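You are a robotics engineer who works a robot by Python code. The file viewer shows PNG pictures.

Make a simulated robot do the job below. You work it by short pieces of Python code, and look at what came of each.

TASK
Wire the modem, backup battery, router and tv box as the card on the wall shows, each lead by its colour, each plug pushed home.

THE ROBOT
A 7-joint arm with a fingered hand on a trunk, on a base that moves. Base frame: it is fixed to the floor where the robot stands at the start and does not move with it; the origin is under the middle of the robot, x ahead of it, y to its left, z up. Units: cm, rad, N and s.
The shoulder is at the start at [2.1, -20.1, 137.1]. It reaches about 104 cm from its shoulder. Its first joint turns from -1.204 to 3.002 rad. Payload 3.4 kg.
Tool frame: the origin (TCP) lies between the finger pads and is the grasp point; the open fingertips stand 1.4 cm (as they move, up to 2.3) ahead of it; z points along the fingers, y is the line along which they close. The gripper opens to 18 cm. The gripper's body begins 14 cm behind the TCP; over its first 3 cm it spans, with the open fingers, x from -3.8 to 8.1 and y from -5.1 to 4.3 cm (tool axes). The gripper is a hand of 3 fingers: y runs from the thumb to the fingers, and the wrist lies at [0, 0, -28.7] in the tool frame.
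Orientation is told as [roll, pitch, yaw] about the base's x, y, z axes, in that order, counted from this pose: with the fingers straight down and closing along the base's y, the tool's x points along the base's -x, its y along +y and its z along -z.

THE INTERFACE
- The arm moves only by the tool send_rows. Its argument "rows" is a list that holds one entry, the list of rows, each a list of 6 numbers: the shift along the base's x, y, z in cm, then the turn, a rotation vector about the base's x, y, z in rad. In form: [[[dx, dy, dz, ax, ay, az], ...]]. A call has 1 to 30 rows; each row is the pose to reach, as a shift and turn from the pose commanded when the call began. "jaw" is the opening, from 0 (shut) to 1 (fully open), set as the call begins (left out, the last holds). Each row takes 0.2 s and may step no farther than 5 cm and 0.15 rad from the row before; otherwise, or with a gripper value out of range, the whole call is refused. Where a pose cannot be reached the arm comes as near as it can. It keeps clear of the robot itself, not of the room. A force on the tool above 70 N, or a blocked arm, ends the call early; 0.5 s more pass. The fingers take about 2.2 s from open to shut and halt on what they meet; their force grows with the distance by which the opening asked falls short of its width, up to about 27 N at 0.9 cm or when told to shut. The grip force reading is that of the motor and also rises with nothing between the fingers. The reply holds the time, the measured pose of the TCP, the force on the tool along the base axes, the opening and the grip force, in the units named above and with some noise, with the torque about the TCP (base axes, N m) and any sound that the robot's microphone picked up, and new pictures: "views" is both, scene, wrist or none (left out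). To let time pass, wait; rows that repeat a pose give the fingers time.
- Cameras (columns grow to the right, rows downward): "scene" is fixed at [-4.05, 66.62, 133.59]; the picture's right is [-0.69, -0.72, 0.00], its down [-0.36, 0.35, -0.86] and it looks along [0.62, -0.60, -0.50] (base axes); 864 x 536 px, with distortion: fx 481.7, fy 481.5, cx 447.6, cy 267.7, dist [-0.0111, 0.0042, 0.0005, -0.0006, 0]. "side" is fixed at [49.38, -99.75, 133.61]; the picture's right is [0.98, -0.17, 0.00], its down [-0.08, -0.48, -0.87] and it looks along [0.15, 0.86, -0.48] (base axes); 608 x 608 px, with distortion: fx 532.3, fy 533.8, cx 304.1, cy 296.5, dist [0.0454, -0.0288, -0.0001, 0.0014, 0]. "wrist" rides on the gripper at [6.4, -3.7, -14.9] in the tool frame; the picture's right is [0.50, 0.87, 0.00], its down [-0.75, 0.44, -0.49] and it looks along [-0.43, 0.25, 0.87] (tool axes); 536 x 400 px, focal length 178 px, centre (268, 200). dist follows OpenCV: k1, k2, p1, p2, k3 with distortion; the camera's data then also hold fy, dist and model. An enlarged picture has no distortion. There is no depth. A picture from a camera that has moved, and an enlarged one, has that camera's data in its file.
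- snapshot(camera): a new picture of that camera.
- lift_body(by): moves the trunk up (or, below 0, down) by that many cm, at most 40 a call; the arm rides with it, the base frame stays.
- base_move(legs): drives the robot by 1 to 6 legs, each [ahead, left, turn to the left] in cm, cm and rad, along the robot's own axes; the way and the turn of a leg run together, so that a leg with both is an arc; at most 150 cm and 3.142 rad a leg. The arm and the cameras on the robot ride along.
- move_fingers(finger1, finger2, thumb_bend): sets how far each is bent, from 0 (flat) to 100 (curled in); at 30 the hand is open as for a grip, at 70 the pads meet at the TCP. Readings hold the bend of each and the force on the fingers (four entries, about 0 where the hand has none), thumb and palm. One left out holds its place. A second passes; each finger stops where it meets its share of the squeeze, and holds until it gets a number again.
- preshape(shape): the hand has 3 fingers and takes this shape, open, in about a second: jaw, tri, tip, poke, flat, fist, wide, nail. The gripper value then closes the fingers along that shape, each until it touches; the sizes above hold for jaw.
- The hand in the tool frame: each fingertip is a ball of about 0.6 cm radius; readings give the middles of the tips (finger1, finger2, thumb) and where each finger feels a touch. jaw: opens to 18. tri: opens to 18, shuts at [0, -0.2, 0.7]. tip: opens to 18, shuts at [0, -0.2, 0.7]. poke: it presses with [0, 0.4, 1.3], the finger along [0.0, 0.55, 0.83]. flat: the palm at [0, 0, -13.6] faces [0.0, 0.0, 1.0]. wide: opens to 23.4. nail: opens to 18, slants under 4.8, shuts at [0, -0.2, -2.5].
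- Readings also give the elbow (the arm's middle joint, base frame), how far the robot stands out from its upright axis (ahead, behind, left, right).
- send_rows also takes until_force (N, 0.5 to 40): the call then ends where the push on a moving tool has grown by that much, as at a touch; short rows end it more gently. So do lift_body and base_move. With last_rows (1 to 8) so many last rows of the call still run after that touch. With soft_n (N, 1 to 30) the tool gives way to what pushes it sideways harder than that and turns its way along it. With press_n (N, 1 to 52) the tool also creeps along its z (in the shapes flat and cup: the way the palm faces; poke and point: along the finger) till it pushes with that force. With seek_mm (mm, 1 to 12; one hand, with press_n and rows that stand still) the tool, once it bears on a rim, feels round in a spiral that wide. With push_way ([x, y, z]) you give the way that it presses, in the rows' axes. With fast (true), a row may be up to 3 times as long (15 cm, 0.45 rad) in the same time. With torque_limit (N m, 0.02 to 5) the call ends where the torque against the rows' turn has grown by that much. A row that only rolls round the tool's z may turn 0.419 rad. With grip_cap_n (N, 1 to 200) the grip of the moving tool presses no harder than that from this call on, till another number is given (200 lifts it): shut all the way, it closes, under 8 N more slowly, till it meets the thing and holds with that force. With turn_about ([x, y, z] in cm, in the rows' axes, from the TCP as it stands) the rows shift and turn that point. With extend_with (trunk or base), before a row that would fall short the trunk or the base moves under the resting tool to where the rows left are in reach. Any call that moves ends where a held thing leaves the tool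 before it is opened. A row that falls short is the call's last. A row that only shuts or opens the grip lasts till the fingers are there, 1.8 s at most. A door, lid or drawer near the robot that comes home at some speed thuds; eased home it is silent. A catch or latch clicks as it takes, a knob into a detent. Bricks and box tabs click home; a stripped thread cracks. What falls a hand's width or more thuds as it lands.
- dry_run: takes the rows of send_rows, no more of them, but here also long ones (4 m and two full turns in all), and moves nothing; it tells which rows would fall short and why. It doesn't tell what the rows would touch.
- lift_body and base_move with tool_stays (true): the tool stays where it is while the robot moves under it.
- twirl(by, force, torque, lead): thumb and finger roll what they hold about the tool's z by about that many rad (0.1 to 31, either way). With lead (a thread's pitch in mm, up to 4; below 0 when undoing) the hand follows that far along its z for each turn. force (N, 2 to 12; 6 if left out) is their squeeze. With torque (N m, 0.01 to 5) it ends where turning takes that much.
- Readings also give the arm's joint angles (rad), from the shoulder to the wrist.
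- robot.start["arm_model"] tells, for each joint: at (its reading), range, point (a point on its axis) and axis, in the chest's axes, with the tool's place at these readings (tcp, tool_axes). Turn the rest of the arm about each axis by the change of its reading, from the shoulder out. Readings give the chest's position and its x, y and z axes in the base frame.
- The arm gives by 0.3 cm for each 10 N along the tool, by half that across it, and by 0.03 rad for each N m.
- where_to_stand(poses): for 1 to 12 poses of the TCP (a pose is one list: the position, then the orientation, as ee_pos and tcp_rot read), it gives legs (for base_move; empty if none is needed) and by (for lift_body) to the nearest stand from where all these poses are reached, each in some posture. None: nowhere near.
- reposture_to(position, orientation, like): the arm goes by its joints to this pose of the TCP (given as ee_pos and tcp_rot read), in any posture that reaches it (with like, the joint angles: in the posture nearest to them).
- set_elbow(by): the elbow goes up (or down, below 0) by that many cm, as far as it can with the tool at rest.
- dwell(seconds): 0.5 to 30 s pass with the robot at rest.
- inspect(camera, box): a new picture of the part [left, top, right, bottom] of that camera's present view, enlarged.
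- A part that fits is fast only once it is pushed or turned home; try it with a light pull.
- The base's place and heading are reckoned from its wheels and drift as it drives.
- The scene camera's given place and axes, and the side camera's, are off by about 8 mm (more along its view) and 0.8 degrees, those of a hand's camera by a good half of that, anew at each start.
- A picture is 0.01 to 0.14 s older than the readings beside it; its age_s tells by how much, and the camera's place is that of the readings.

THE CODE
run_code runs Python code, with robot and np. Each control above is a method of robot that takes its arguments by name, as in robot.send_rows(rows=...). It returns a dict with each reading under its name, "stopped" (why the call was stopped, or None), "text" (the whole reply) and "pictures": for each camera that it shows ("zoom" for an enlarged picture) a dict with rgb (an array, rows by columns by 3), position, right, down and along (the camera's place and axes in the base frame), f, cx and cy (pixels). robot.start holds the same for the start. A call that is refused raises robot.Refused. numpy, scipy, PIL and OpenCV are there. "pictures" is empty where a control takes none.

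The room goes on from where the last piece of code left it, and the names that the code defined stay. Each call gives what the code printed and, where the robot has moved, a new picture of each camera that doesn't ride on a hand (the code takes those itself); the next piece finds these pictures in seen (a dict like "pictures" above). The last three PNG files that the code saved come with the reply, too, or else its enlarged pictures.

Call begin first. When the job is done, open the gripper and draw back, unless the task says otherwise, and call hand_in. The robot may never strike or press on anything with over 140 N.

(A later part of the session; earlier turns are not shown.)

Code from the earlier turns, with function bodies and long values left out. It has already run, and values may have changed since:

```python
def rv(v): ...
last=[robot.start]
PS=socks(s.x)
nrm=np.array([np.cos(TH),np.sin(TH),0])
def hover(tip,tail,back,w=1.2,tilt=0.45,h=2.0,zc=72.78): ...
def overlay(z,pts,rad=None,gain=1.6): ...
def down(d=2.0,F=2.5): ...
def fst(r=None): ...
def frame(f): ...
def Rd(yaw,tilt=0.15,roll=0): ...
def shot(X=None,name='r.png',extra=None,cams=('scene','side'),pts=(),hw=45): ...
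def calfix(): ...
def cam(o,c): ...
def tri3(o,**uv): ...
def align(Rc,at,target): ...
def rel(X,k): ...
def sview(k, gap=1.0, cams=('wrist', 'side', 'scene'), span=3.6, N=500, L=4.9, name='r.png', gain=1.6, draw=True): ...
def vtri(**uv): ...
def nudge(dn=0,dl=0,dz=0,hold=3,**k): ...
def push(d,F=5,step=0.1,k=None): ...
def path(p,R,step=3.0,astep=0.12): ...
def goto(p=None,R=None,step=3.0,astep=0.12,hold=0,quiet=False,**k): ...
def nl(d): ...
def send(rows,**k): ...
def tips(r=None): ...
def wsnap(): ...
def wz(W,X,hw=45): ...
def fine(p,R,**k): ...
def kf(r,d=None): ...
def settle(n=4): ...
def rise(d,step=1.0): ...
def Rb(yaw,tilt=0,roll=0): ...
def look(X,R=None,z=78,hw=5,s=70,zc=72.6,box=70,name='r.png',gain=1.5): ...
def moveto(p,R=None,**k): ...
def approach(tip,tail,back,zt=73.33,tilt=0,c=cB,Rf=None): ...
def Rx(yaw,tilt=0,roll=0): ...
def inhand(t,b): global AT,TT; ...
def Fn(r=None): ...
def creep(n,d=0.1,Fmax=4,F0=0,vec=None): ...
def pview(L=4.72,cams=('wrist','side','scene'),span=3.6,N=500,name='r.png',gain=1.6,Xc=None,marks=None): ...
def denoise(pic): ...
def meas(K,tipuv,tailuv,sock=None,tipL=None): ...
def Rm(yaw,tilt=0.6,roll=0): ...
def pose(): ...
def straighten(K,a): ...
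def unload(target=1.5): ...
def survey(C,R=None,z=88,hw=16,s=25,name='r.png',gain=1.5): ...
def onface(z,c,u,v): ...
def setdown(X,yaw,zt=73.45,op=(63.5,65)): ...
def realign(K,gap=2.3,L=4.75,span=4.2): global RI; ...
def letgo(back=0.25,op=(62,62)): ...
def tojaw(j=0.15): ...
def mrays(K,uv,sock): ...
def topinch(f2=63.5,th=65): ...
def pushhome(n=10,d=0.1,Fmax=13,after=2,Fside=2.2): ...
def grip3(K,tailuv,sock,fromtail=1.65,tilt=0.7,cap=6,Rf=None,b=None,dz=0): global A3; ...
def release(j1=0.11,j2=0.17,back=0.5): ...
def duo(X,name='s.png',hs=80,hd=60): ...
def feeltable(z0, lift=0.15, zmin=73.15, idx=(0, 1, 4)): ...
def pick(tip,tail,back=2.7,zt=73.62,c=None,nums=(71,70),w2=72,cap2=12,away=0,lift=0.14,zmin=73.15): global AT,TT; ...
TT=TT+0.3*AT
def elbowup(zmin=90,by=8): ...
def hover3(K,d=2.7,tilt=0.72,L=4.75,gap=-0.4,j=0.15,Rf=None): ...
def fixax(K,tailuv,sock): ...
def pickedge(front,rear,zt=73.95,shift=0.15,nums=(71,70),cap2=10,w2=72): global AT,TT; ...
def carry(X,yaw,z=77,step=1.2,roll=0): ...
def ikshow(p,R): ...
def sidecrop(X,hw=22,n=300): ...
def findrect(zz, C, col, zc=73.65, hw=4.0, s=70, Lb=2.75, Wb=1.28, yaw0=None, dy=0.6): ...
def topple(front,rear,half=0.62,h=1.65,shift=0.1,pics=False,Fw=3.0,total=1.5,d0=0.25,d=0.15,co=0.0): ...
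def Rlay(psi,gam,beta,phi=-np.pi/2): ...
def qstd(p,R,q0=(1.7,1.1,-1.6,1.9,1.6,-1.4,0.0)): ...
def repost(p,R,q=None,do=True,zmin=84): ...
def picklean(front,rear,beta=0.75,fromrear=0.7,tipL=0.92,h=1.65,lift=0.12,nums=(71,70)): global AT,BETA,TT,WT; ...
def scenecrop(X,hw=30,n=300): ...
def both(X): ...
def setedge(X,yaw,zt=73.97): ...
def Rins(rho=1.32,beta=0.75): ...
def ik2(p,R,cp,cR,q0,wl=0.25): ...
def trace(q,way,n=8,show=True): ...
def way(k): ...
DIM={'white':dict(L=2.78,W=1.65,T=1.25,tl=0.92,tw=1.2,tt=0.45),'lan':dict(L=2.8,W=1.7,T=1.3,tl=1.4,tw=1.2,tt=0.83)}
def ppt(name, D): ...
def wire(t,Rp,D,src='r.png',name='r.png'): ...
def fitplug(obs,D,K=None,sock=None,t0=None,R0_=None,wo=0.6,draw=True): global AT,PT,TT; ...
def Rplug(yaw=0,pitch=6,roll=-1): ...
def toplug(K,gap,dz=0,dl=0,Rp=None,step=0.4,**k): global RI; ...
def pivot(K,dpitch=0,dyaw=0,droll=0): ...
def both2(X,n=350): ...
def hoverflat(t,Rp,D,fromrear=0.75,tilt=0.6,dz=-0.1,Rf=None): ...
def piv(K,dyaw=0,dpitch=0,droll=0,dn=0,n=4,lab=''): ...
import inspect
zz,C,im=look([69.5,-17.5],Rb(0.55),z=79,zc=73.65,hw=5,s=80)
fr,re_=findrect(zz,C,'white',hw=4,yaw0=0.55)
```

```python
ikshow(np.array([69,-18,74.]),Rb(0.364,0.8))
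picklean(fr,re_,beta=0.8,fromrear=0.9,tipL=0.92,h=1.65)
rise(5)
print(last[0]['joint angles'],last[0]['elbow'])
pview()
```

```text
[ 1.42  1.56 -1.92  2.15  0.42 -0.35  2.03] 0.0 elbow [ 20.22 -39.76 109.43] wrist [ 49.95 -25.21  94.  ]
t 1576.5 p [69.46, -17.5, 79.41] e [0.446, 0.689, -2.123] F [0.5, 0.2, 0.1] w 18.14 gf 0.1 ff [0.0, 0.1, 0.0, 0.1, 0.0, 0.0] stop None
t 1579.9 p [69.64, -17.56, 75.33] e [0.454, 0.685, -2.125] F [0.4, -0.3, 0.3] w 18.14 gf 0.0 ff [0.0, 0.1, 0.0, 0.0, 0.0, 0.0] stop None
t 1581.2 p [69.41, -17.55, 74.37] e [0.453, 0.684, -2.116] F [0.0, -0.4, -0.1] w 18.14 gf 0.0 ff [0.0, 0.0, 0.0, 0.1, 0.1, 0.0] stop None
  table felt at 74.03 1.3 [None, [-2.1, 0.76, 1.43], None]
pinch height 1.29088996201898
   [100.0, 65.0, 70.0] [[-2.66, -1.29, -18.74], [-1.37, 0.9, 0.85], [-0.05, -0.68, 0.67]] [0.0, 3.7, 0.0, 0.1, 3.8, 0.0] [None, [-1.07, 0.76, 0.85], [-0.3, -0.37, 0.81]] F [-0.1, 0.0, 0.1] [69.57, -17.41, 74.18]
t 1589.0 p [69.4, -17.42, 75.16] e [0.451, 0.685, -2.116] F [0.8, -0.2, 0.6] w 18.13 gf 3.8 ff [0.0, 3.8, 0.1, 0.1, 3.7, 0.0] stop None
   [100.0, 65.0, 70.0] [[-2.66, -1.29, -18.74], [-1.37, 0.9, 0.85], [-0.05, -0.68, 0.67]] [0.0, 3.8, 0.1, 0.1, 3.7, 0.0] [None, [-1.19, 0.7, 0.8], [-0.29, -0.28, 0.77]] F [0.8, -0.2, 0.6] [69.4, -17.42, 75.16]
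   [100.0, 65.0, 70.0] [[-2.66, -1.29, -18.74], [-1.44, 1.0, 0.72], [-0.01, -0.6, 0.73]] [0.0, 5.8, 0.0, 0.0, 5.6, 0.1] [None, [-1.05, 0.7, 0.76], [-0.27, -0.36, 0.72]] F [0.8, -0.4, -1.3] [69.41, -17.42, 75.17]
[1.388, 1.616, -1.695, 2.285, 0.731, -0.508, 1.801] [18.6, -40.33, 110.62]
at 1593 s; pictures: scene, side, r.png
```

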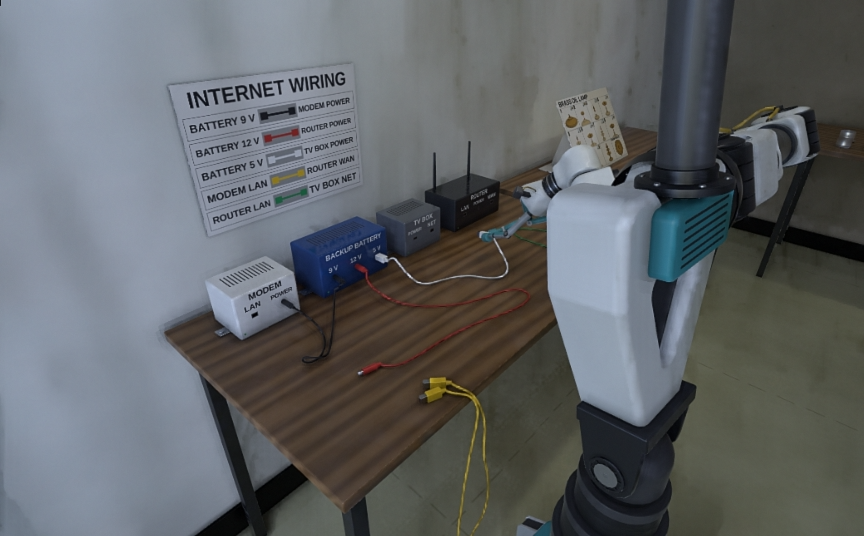

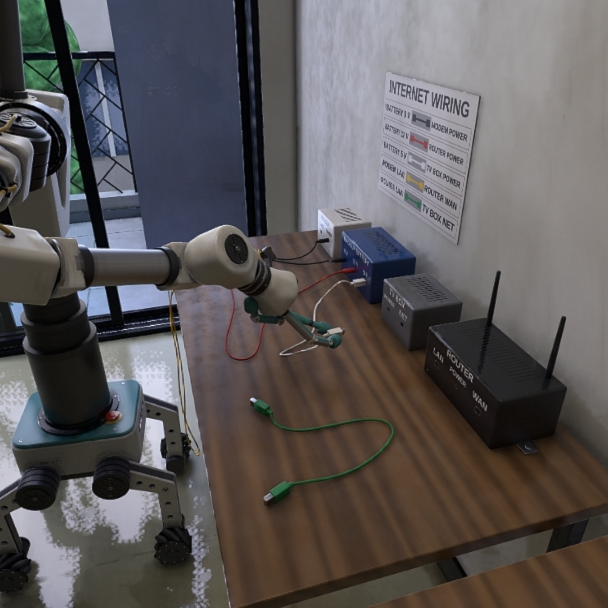

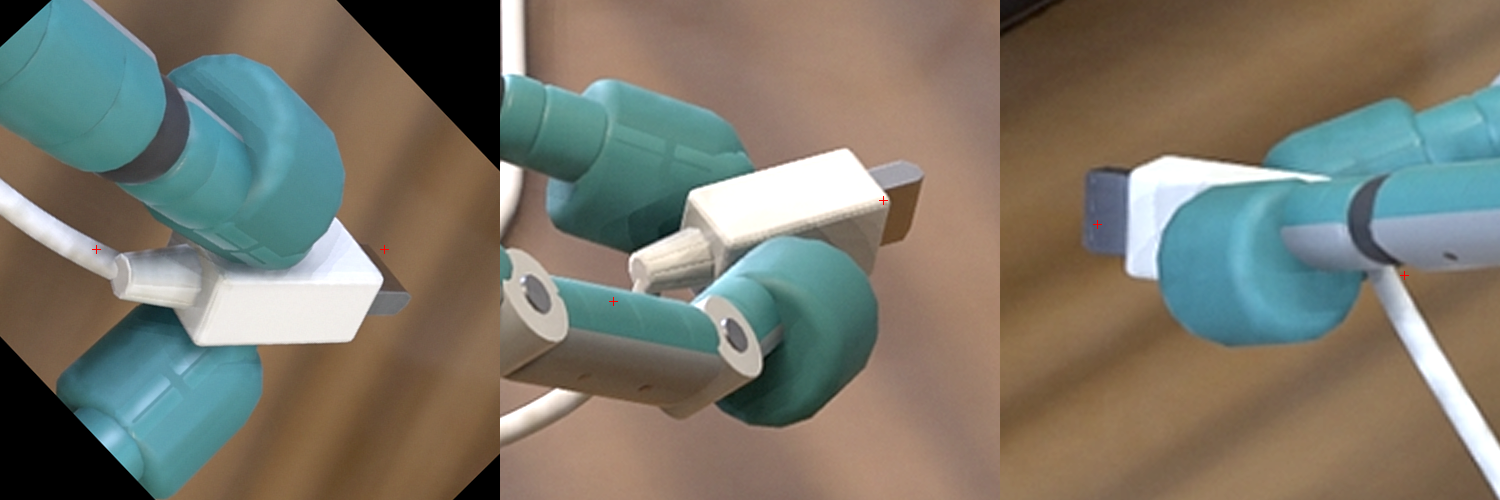

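```python
K='tvP'
moveto(np.array([72,-12,82.]),Rb(0.9,0.8),step=1.5,astep=0.09);print(last[0]['joint angles'],last[0]['elbow'])
ikshow(PS[K]-9*nrm+[0,0,5],Rins(1.35,0.8));ikshow(PS[K]-2.5*nrm,Rins(1.35,0.8))
moveto(PS[K]-9*nrm+[0,0,5],Rins(1.35,0.8),step=1.5,astep=0.09);print(last[0]['joint angles'],last[0]['elbow']);fst()
pview()
```

```text
t 1594.4 p [72.29, -11.84, 81.85] e [0.445, 0.683, -1.595] F [1.3, 0.7, 0.4] w 18.1 gf 5.2 ff [0.0, 5.5, 0.0, 0.0, 5.4, 0.1] stop None
[1.489, 1.442, -1.504, 2.044, 1.792, -0.686, 0.613] [25.02, -39.33, 109.99]
[ 0.47  1.23 -0.54  1.75  2.73 -0.52  0.9 ] 0.0 elbow [ 24.4  -37.17  98.75] wrist [ 57.63 -28.99  86.03]
[ 0.68  1.03 -0.71  1.47  2.63 -0.61  0.88] 0.0 elbow [ 30.35 -33.4   94.13] wrist [ 64.09 -28.28  81.03]
t 1598.6 p [75.95, -7.43, 81.58] e [-1.375, 0.644, 2.554] F [0.3, -0.8, -0.3] w 18.1 gf 5.5 ff [0.0, 5.5, 0.0, 0.0, 5.4, 0.0] stop None
[0.628, 1.286, -0.74, 1.752, 2.876, -0.49, 0.789] [25.11, -38.03, 100.66]
   [100.0, 65.0, 70.0] [[-2.66, -1.29, -18.74], [-1.44, 1.0, 0.72], [-0.03, -0.48, 0.68]] [0.0, 5.5, 0.0, 0.0, 5.4, 0.0] [None, [-1.11, 0.71, 0.82], [-0.31, -0.15, 0.7]] F [0.3, -0.8, -0.3] [75.95, -7.43, 81.58]
at 1599 s; pictures: scene, side, r.png
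```

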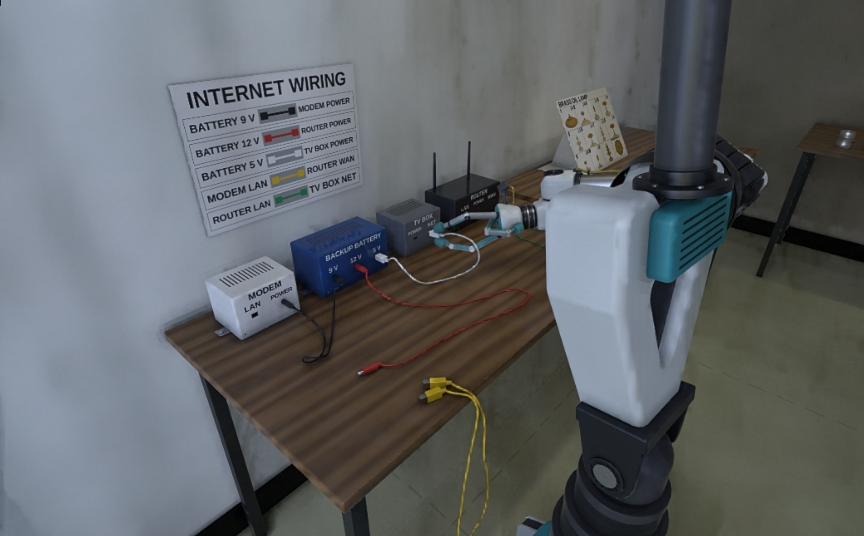

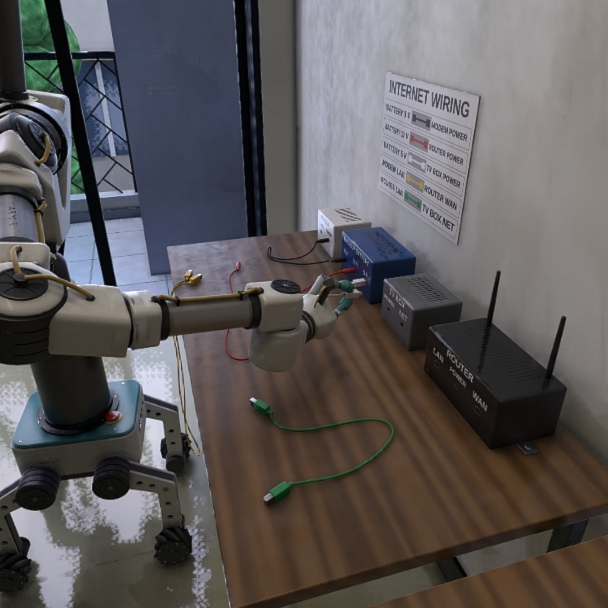

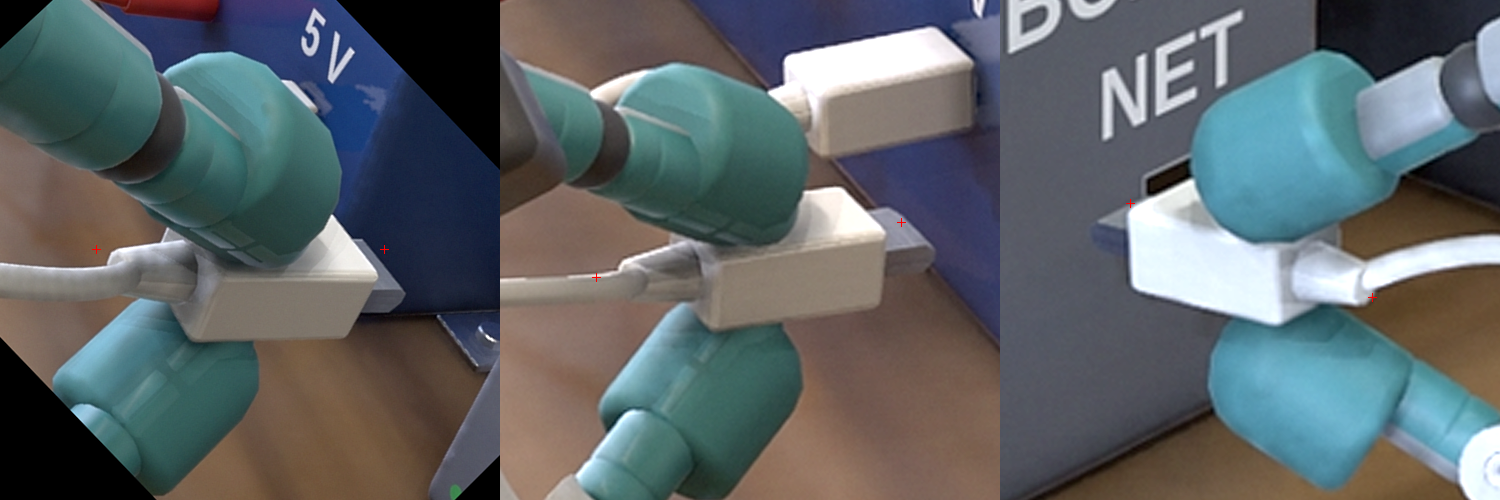

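```python
print([j['range'] for j in robot.start['arm_model']['joints']] if 'joints' in robot.start['arm_model'] else robot.start['arm_model'])
D=DIM['white']
obs={'wrist':dict(frt=(377,279),frb=(347,338),rrb=(192,341),rrt=(217,281),flt=(335,213)),
'side':dict(frt=(885,233),frb=(881,305),rrb=(720,333),rrt=(718,259),flt=(842,186)),
'scene':dict(flt=(1129,207),flb=(1131,287),rlb=(1280,326),rlt=(1281,250))}
t,Rp=fitplug(obs,D,K)
```

```text
{'at': [1.10741, 1.56504, -0.94544, 1.96175, 1.62368, -1.72124, -1.17199], 'range': [[-1.15192, 2.96706], [-0.40143, 2.56563], [-2.56563, 2.56563], [0.03491, 2.51327], [-2.86234, 2.86234], [-2.00713, 2.00713], [-3.00197, 3.00197]], 'point': [[1.79, -11.73, 0.13], [1.79, -19.23, 0.18], [1.85, -30.77, 0.23], [5.16, -57.69, 0.85], [16.73, -56.26, 2.75], [41.29, -53.04, 6.44], [41.32, -53.11, 0.94]], 'axis': [[0.0, -1.0, 0.0063], [-0.4457, -0.0057, -0.8952], [0.0051, -1.0, 0.0038], [-0.1627, 0.0029, 0.9867], [0.9103, 0.3863, 0.149], [0.3888, -0.9212, 0.0132], [0.0043, -0.0125, -0.9999]], 'slides': [False, False, False, False, False, False, False], 'tcp': [41.41, -53.4, -22.28], 'tool_axes': [[-1.0, -0.0007, -0.0043], [-0.0006, 0.9999, -0.0125], [0.0043, -0.0125, -0.9999]]}
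tip [-5.89  1.2   4.1 ] yaw,pitch(down+),roll(left up+) [2.8  3.31 2.7 ] rms 2.7 offs [-4.  7.  3. -5. -1. -1.]
in hand TT [0.77 1.06 3.23] a [0.55 0.35 0.76] n [ 0.66 -0.74 -0.14]
at 1599 s; pictures: w.png
```

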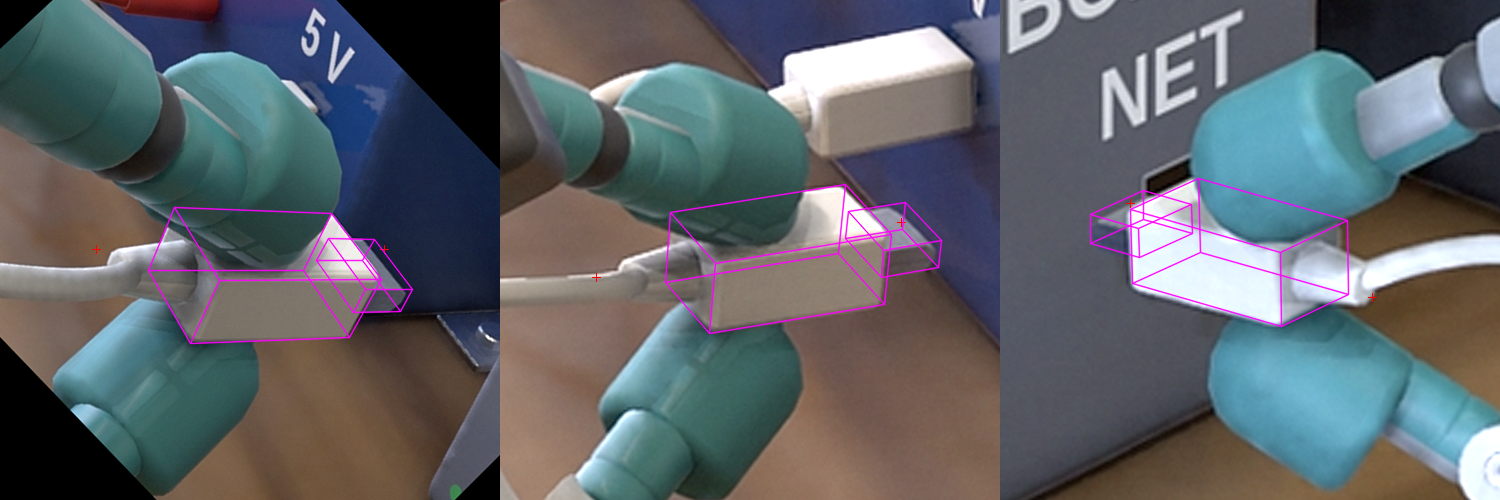

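```python
toplug(K,2.5,dz=1.5,Rp=Rplug(0,7,0),step=0.8);print(last[0]['joint angles'],last[0]['elbow'])
toplug(K,1.2,dz=0.3,Rp=Rplug(0,7,0),step=0.3);settle(3);fst();print(last[0]['joint angles'],last[0]['elbow'])
duo(pose()[0]-10*pose()[1][:,2],hs=80,hd=80)
sview(K,gap=1.2,draw=False,L=3.7)
```

```text
t 1600.9 p [79.43, -7.95, 79.33] e [-1.275, 0.619, 2.567] F [-0.3, 0.6, 0.2] w 18.09 gf 5.7 ff [0.1, 5.5, 0.1, 0.0, 5.5, 0.0] stop None
[0.67, 1.21, -0.749, 1.73, 2.532, -0.428, 1.105] [26.72, -36.54, 99.0]
t 1602.5 p [80.81, -7.88, 78.11] e [-1.284, 0.63, 2.564] F [1.4, 0.0, -0.8] w 18.09 gf 5.4 ff [0.1, 5.6, 0.1, 0.0, 5.4, 0.0] stop None
   [100.0, 65.0, 70.0] [[-2.66, -1.29, -18.74], [-1.44, 1.0, 0.72], [-0.03, -0.48, 0.68]] [0.1, 5.5, 0.0, 0.0, 5.3, 0.0] [None, [-1.13, 0.66, 0.82], [-0.35, -0.17, 0.71]] F [-0.2, 0.2, 0.7] [80.87, -7.9, 78.22]
[0.679, 1.157, -0.744, 1.674, 2.508, -0.45, 1.089] [28.03, -35.85, 97.54]
wrist socket seen at [ 0.   -0.   -0.29] 0.88 True
side socket seen at [-0.    0.01  0.  ] 0.91 True
scene socket seen at [-0.    0.05 -0.01] 0.83 True
at 1605 s; pictures: scene, side, s.png, r.png
```

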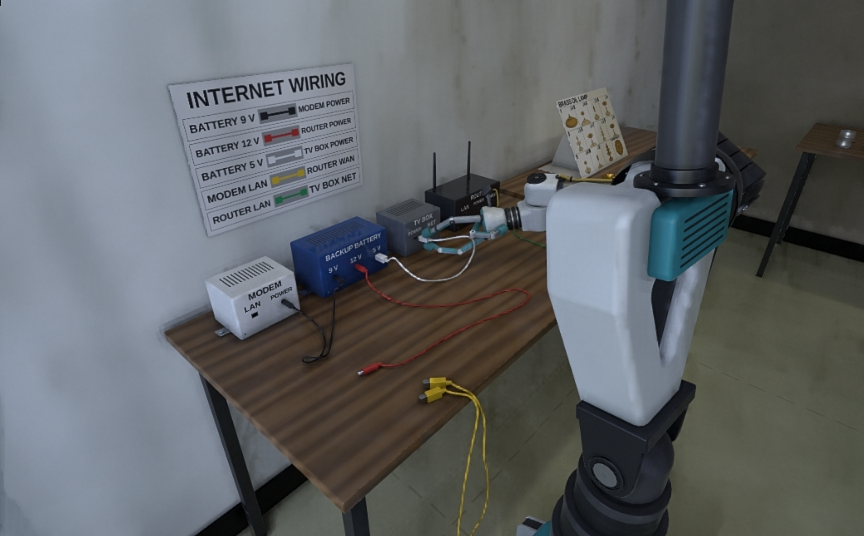

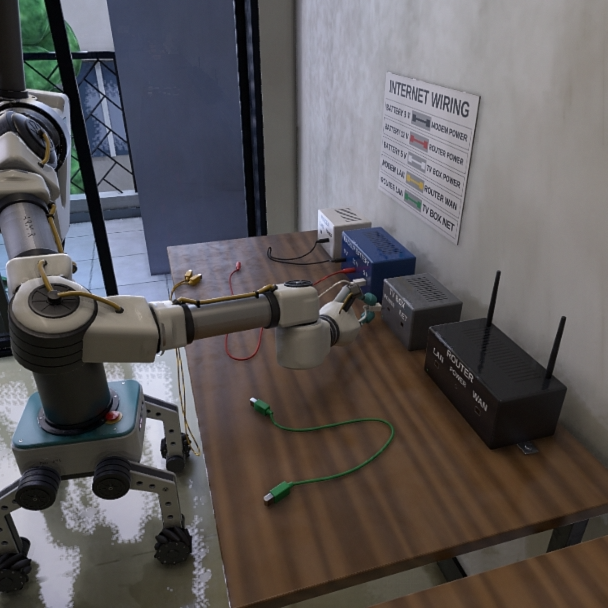

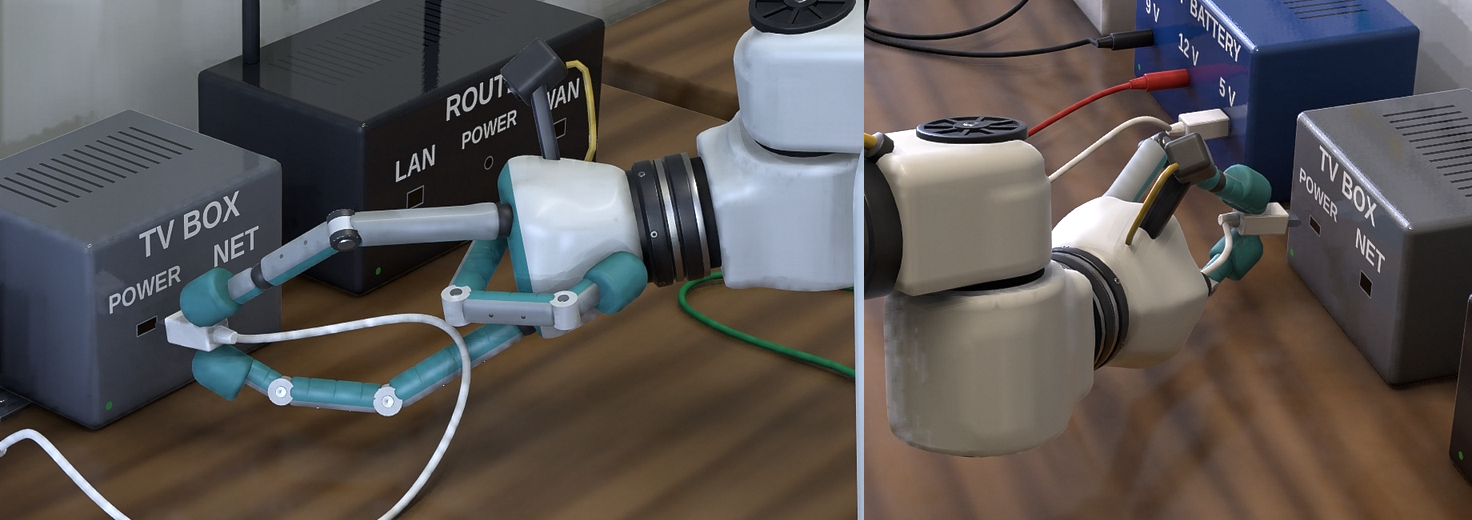

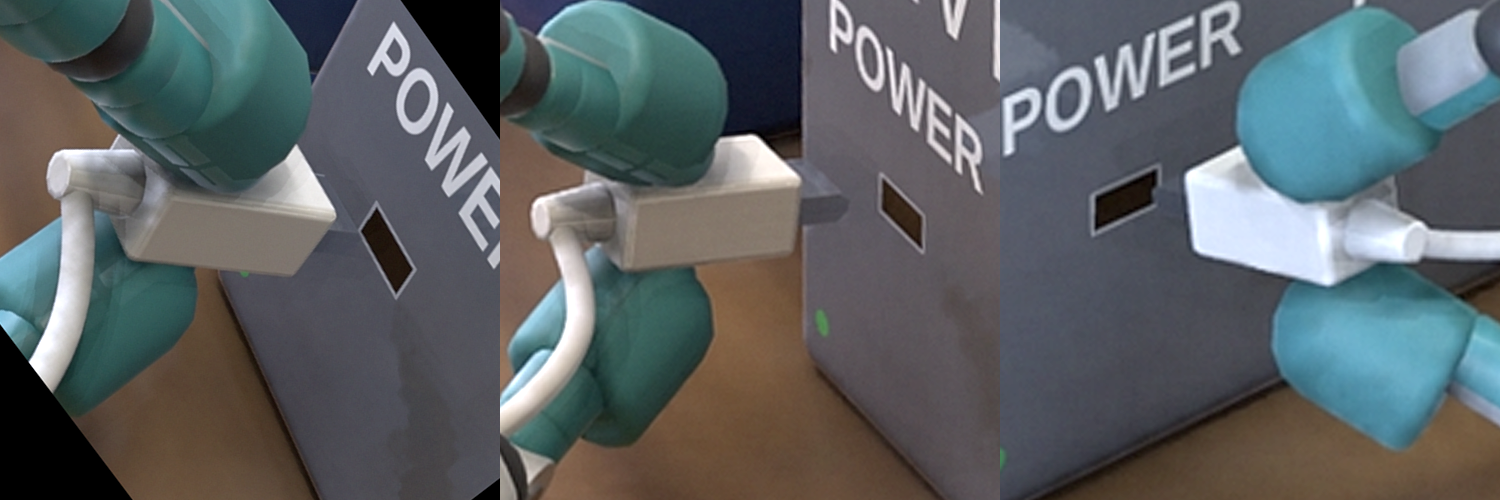

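```python
obs={'wrist':dict(frt=(335,214),frb=(296,277),rrb=(127,258),rrt=(163,191),flt=(296,146)),
'side':dict(frt=(801,180),frb=(797,254),rrb=(628,271),rrt=(633,197),flt=(757,135)),
'scene':dict(flt=(1186,174),flb=(1191,252),rlb=(1334,285),rlt=(1329,214))}
sock={'wrist':(387,249),'side':(901.5,212.5),'scene':(1125,200)}
t,Rp=fitplug(obs,D,K,sock=sock)
```

```text
tip [-1.13 -0.03  0.7 ] yaw,pitch(down+),roll(left up+) [-0.89  7.1  -2.9 ] rms 3.1 offs [-1. -0.  2.  0.  0.  0.]
in hand TT [0.83 1.01 3.22] a [0.55 0.36 0.75] n [ 0.64 -0.76 -0.1 ]
at 1605 s; pictures: w.png
```

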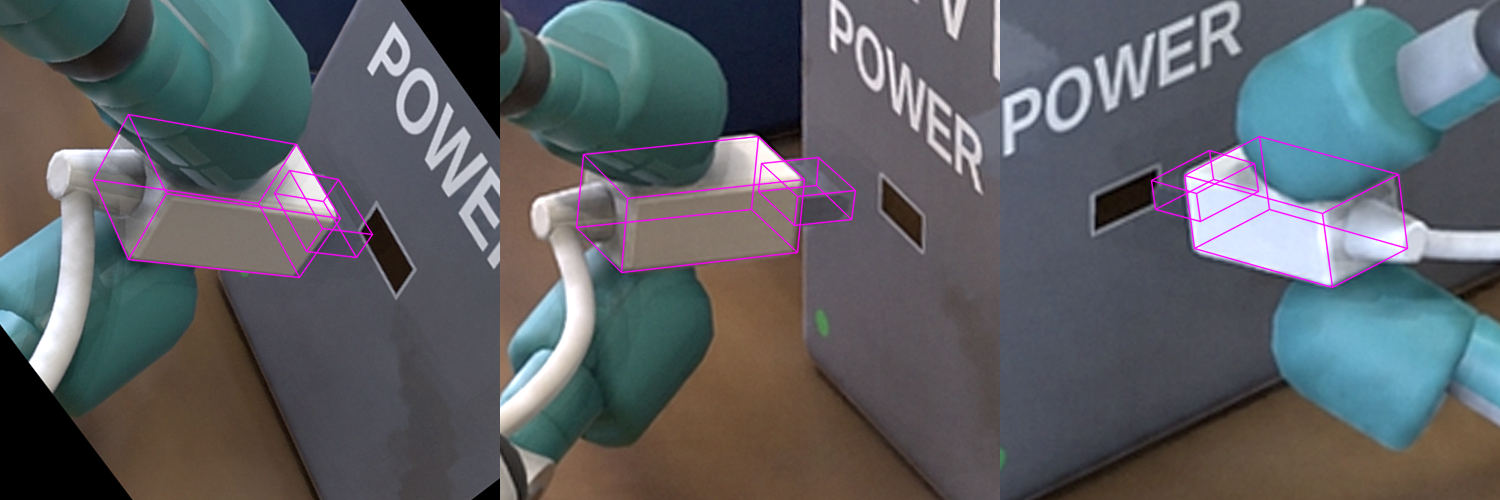

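```python
toplug(K,0.5,dz=0.1,Rp=Rplug(0,7,-1),step=0.2);settle(3);fst();p,R=pose();print(rel(p+R@TT,K),Fn())
sview(K,gap=0.5,draw=False,L=3.7)
```

```text
t 1606.7 p [81.4, -7.77, 77.79] e [-1.313, 0.612, 2.555] F [-0.4, -0.3, -0.7] w 18.09 gf 5.8 ff [0.0, 5.6, 0.1, 0.1, 5.4, 0.0] stop None
   [100.0, 65.0, 70.0] [[-2.66, -1.29, -18.74], [-1.44, 1.0, 0.72], [-0.03, -0.48, 0.68]] [0.0, 5.6, 0.0, 0.1, 5.4, 0.1] [None, [-1.1, 0.72, 0.84], [-0.29, -0.13, 0.68]] F [0.0, -0.3, -1.4] [81.46, -7.74, 78.12]
[-0.49  0.03  0.41] [-0.03 -0.3  -1.4 ]
wrist socket seen at [ 0.   -0.28 -0.43] 0.54 False
side socket seen at [-0.   -0.02  0.01] 0.82 True
scene socket seen at [-0.    0.6  -0.01] 0.45 False
at 1610 s; pictures: scene, side, r.png
```

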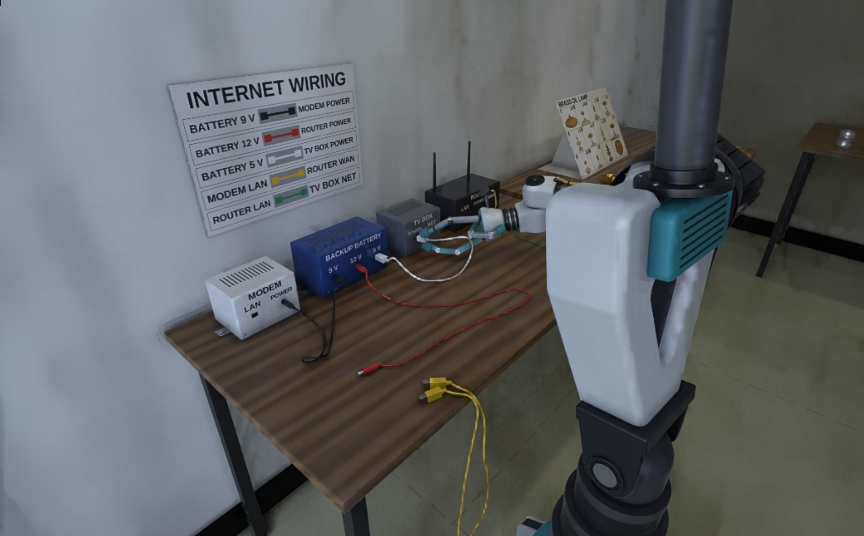

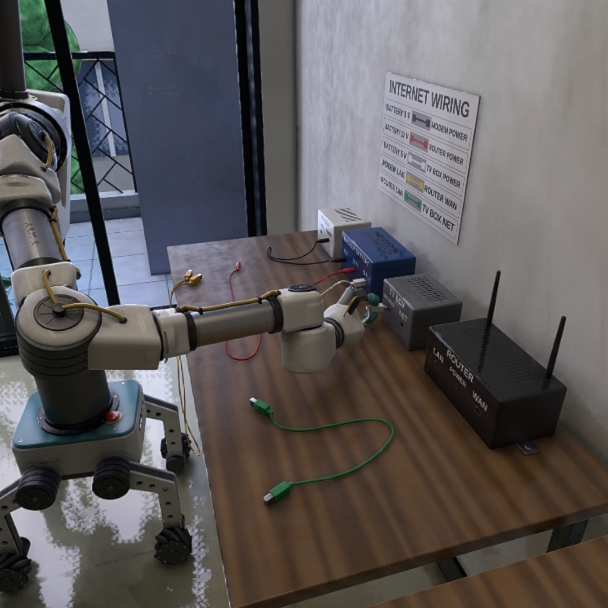

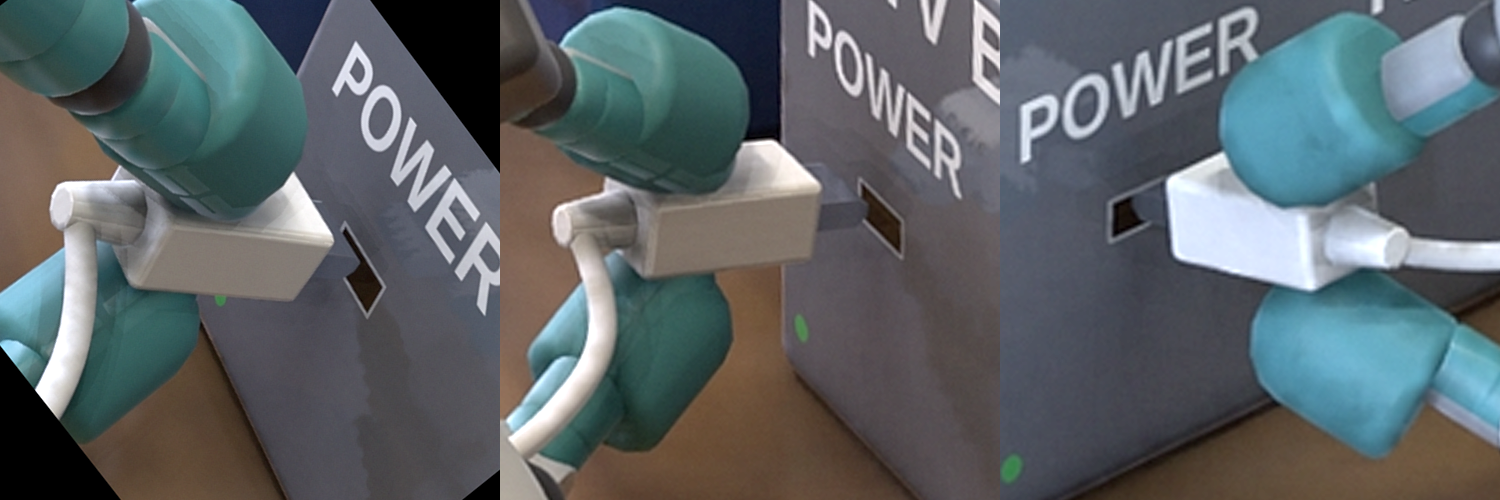

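```python
obs={'wrist':dict(frt=(332,241),frb=(296,301),rrb=(131,288),rrt=(163,219),flt=(293,173)),
'side':dict(frt=(821,187),frb=(813,261),rrb=(645,278),rrt=(653,204),flt=(776,141)),
'scene':dict(flt=(1166,180),flb=(1171,256),rlb=(1314,291),rlt=(1308,219))}
sock={'wrist':(356.5,271),'side':(881,218),'scene':(1144,207)}
t,Rp=fitplug(obs,D,K,sock=sock)
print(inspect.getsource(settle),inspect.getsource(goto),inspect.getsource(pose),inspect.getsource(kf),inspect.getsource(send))
```

```text
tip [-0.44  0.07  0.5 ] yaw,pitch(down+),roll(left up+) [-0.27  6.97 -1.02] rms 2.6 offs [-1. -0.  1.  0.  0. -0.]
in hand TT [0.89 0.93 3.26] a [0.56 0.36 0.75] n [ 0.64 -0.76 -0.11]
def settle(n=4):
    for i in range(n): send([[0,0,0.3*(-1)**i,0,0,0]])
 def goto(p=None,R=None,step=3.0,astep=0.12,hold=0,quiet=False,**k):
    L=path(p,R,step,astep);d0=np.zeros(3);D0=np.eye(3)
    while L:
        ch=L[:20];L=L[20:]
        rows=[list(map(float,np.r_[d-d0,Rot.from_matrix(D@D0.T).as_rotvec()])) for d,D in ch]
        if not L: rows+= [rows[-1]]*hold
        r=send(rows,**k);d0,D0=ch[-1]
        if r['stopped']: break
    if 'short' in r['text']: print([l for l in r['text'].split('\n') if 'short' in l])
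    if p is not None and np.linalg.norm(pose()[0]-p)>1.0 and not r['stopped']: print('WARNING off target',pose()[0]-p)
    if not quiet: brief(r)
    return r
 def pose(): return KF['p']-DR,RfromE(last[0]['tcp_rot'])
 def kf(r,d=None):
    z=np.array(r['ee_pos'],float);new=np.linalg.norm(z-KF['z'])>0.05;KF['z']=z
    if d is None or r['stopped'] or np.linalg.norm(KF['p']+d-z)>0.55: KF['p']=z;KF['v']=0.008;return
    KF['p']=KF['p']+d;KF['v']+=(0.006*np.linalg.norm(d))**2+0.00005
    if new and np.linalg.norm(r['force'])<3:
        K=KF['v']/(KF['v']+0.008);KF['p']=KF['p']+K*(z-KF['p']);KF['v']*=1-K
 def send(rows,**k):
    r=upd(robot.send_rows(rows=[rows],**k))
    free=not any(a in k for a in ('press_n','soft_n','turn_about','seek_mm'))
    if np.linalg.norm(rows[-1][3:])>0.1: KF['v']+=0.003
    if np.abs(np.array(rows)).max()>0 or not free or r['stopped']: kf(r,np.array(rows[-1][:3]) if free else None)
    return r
at 1610 s; pictures: w.png
```

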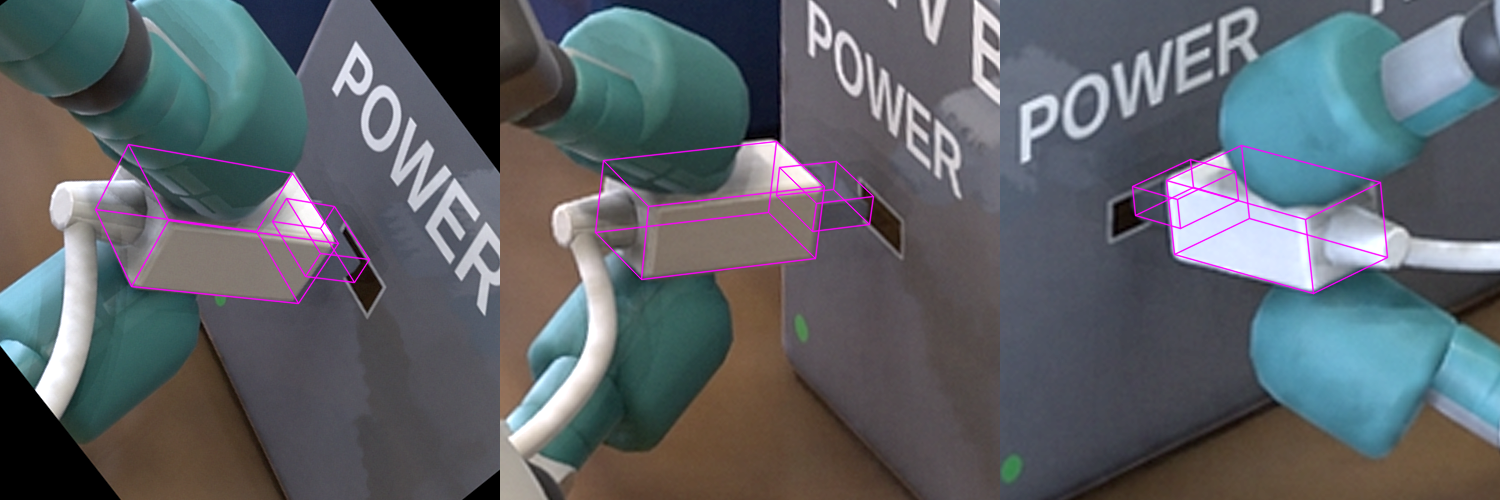

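```python
nudge(0.2,-0.07,-0.47);fst();print(Fn())
sview(K,gap=0.25,draw=False,L=3.7)
```

```text
t 1611.0 p [81.7, -7.89, 77.64] e [-1.313, 0.612, 2.555] F [-0.2, 0.6, 0.3] w 18.09 gf 5.7 ff [0.1, 5.6, 0.0, 0.0, 5.4, 0.0] stop None
   [100.0, 65.0, 70.0] [[-2.66, -1.29, -18.74], [-1.44, 1.0, 0.72], [-0.03, -0.48, 0.68]] [0.1, 5.6, 0.0, 0.0, 5.4, 0.0] [None, [-1.13, 0.66, 0.79], [-0.31, -0.19, 0.68]] F [-0.2, 0.6, 0.3] [81.7, -7.89, 77.64]
[ 0.1  -0.43 -0.06]
wrist socket seen at [ 0.    0.06 -0.36] 0.4 False
side socket seen at [-0.   -0.01  0.01] 0.75 True
scene socket seen at [ 0.    0.49 -0.  ] 0.36 False
at 1612 s; pictures: scene, side, r.png
```

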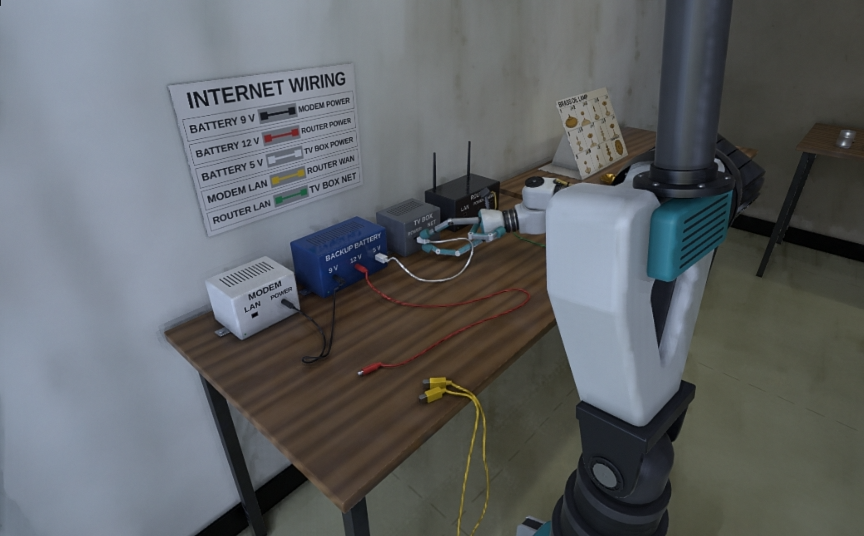

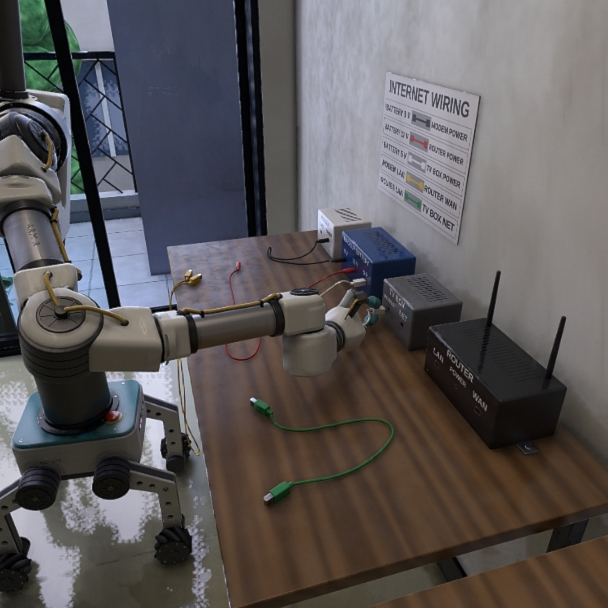

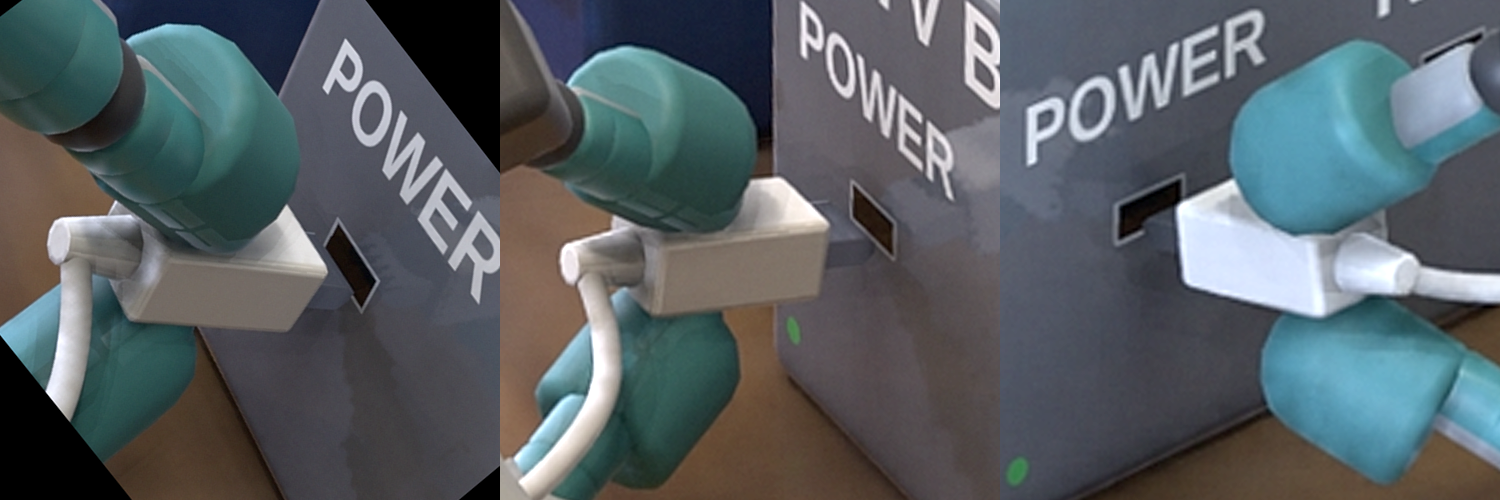

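```python
obs={'wrist':dict(frt=(327,270),frb=(290,331),rrb=(126,319),rrt=(158,250),flt=(286,204)),
'side':dict(frt=(829,225),frb=(822,297),rrb=(653,316),rrt=(661,241),flt=(784,178)),
'scene':dict(flt=(1176,207),flb=(1181,283),rlb=(1325,318),rlt=(1319,245))}
sock={'wrist':(350,265),'side':(872,220),'scene':(1149.5,209.5)}
t,Rp=fitplug(obs,D,K,sock=sock)
```

```text
tip [-0.3  -0.16 -0.02] yaw,pitch(down+),roll(left up+) [-0.34  7.22 -1.4 ] rms 3.0 offs [-1. -0.  1. -0.  0.  0.]
in hand TT [0.9  1.04 3.12] a [0.55 0.36 0.75] n [ 0.64 -0.76 -0.1 ]
at 1612 s; pictures: w.png
```

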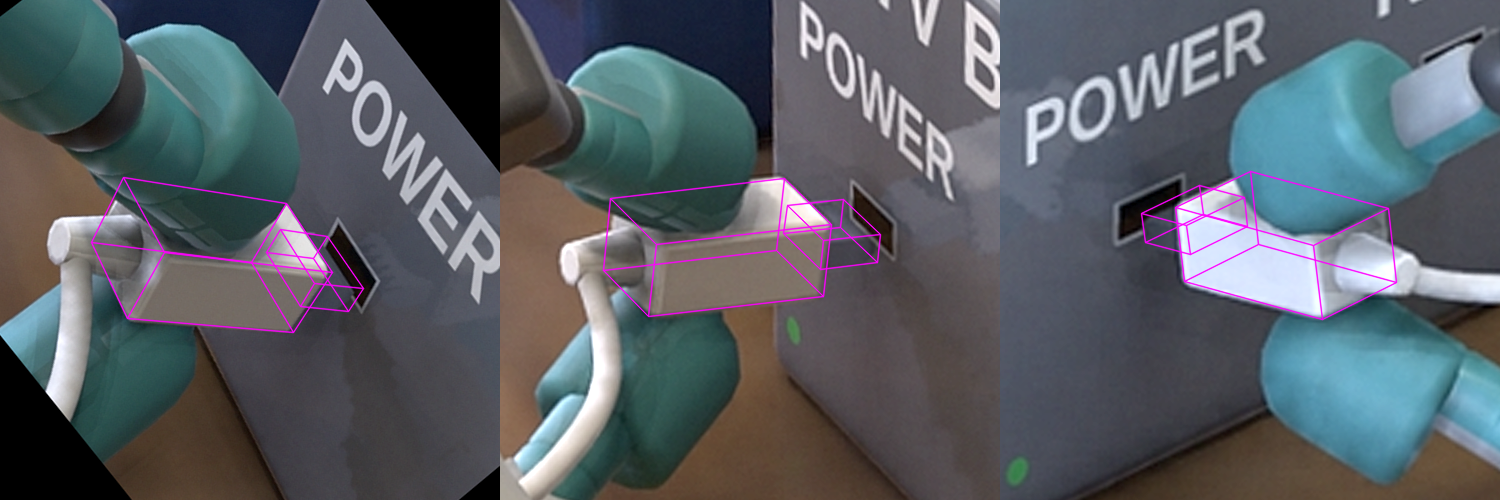

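```python
nudge(0,0.13,0.02)
creep(12,0.1,Fmax=3.6)
sview(K,gap=-0.3,draw=False,L=3.7)
```

```text
t 1612.4 p [81.64, -7.8, 77.71] e [-1.313, 0.612, 2.555] F [0.9, 0.8, -0.1] w 18.09 gf 5.9 ff [0.1, 5.6, 0.1, 0.1, 5.4, 0.1] stop None
0.1 F [ 0.08  0.2  -0.35] [[-1.44, 1.0, 0.72], [-0.03, -0.48, 0.68]] [0.1, 5.5, 5.4]  
0.2 F [-0.1   0.04  0.13] [[-1.44, 1.0, 0.72], [-0.03, -0.48, 0.68]] [0.0, 5.6, 5.4]  
0.3 F [ 0.14 -0.12 -0.05] [[-1.44, 1.0, 0.72], [-0.03, -0.48, 0.68]] [0.1, 5.6, 5.4]  
0.4 F [ 0.01 -0.26 -0.27] [[-1.44, 1.0, 0.72], [-0.03, -0.48, 0.68]] [0.0, 5.6, 5.4]  
0.5 F [-1.33 -0.12  0.64] [[-1.44, 1.0, 0.72], [-0.03, -0.48, 0.68]] [0.0, 5.6, 5.8]  
0.6 F [-1.74 -0.42  0.91] [[-1.44, 1.0, 0.72], [-0.03, -0.48, 0.68]] [0.1, 5.7, 5.7]  
0.7 F [-4.3  -0.66  0.88] [[-1.44, 1.0, 0.72], [-0.03, -0.48, 0.68]] [0.1, 5.6, 6.0]  
wrist socket seen at [-0.    0.6   0.17] 0.23 False
side socket seen at [ 0.   -0.01  0.65] 0.31 False
scene socket seen at [ 0.   -0.38  0.45] 0.22 False
at 1618 s; pictures: scene, side, r.png
```

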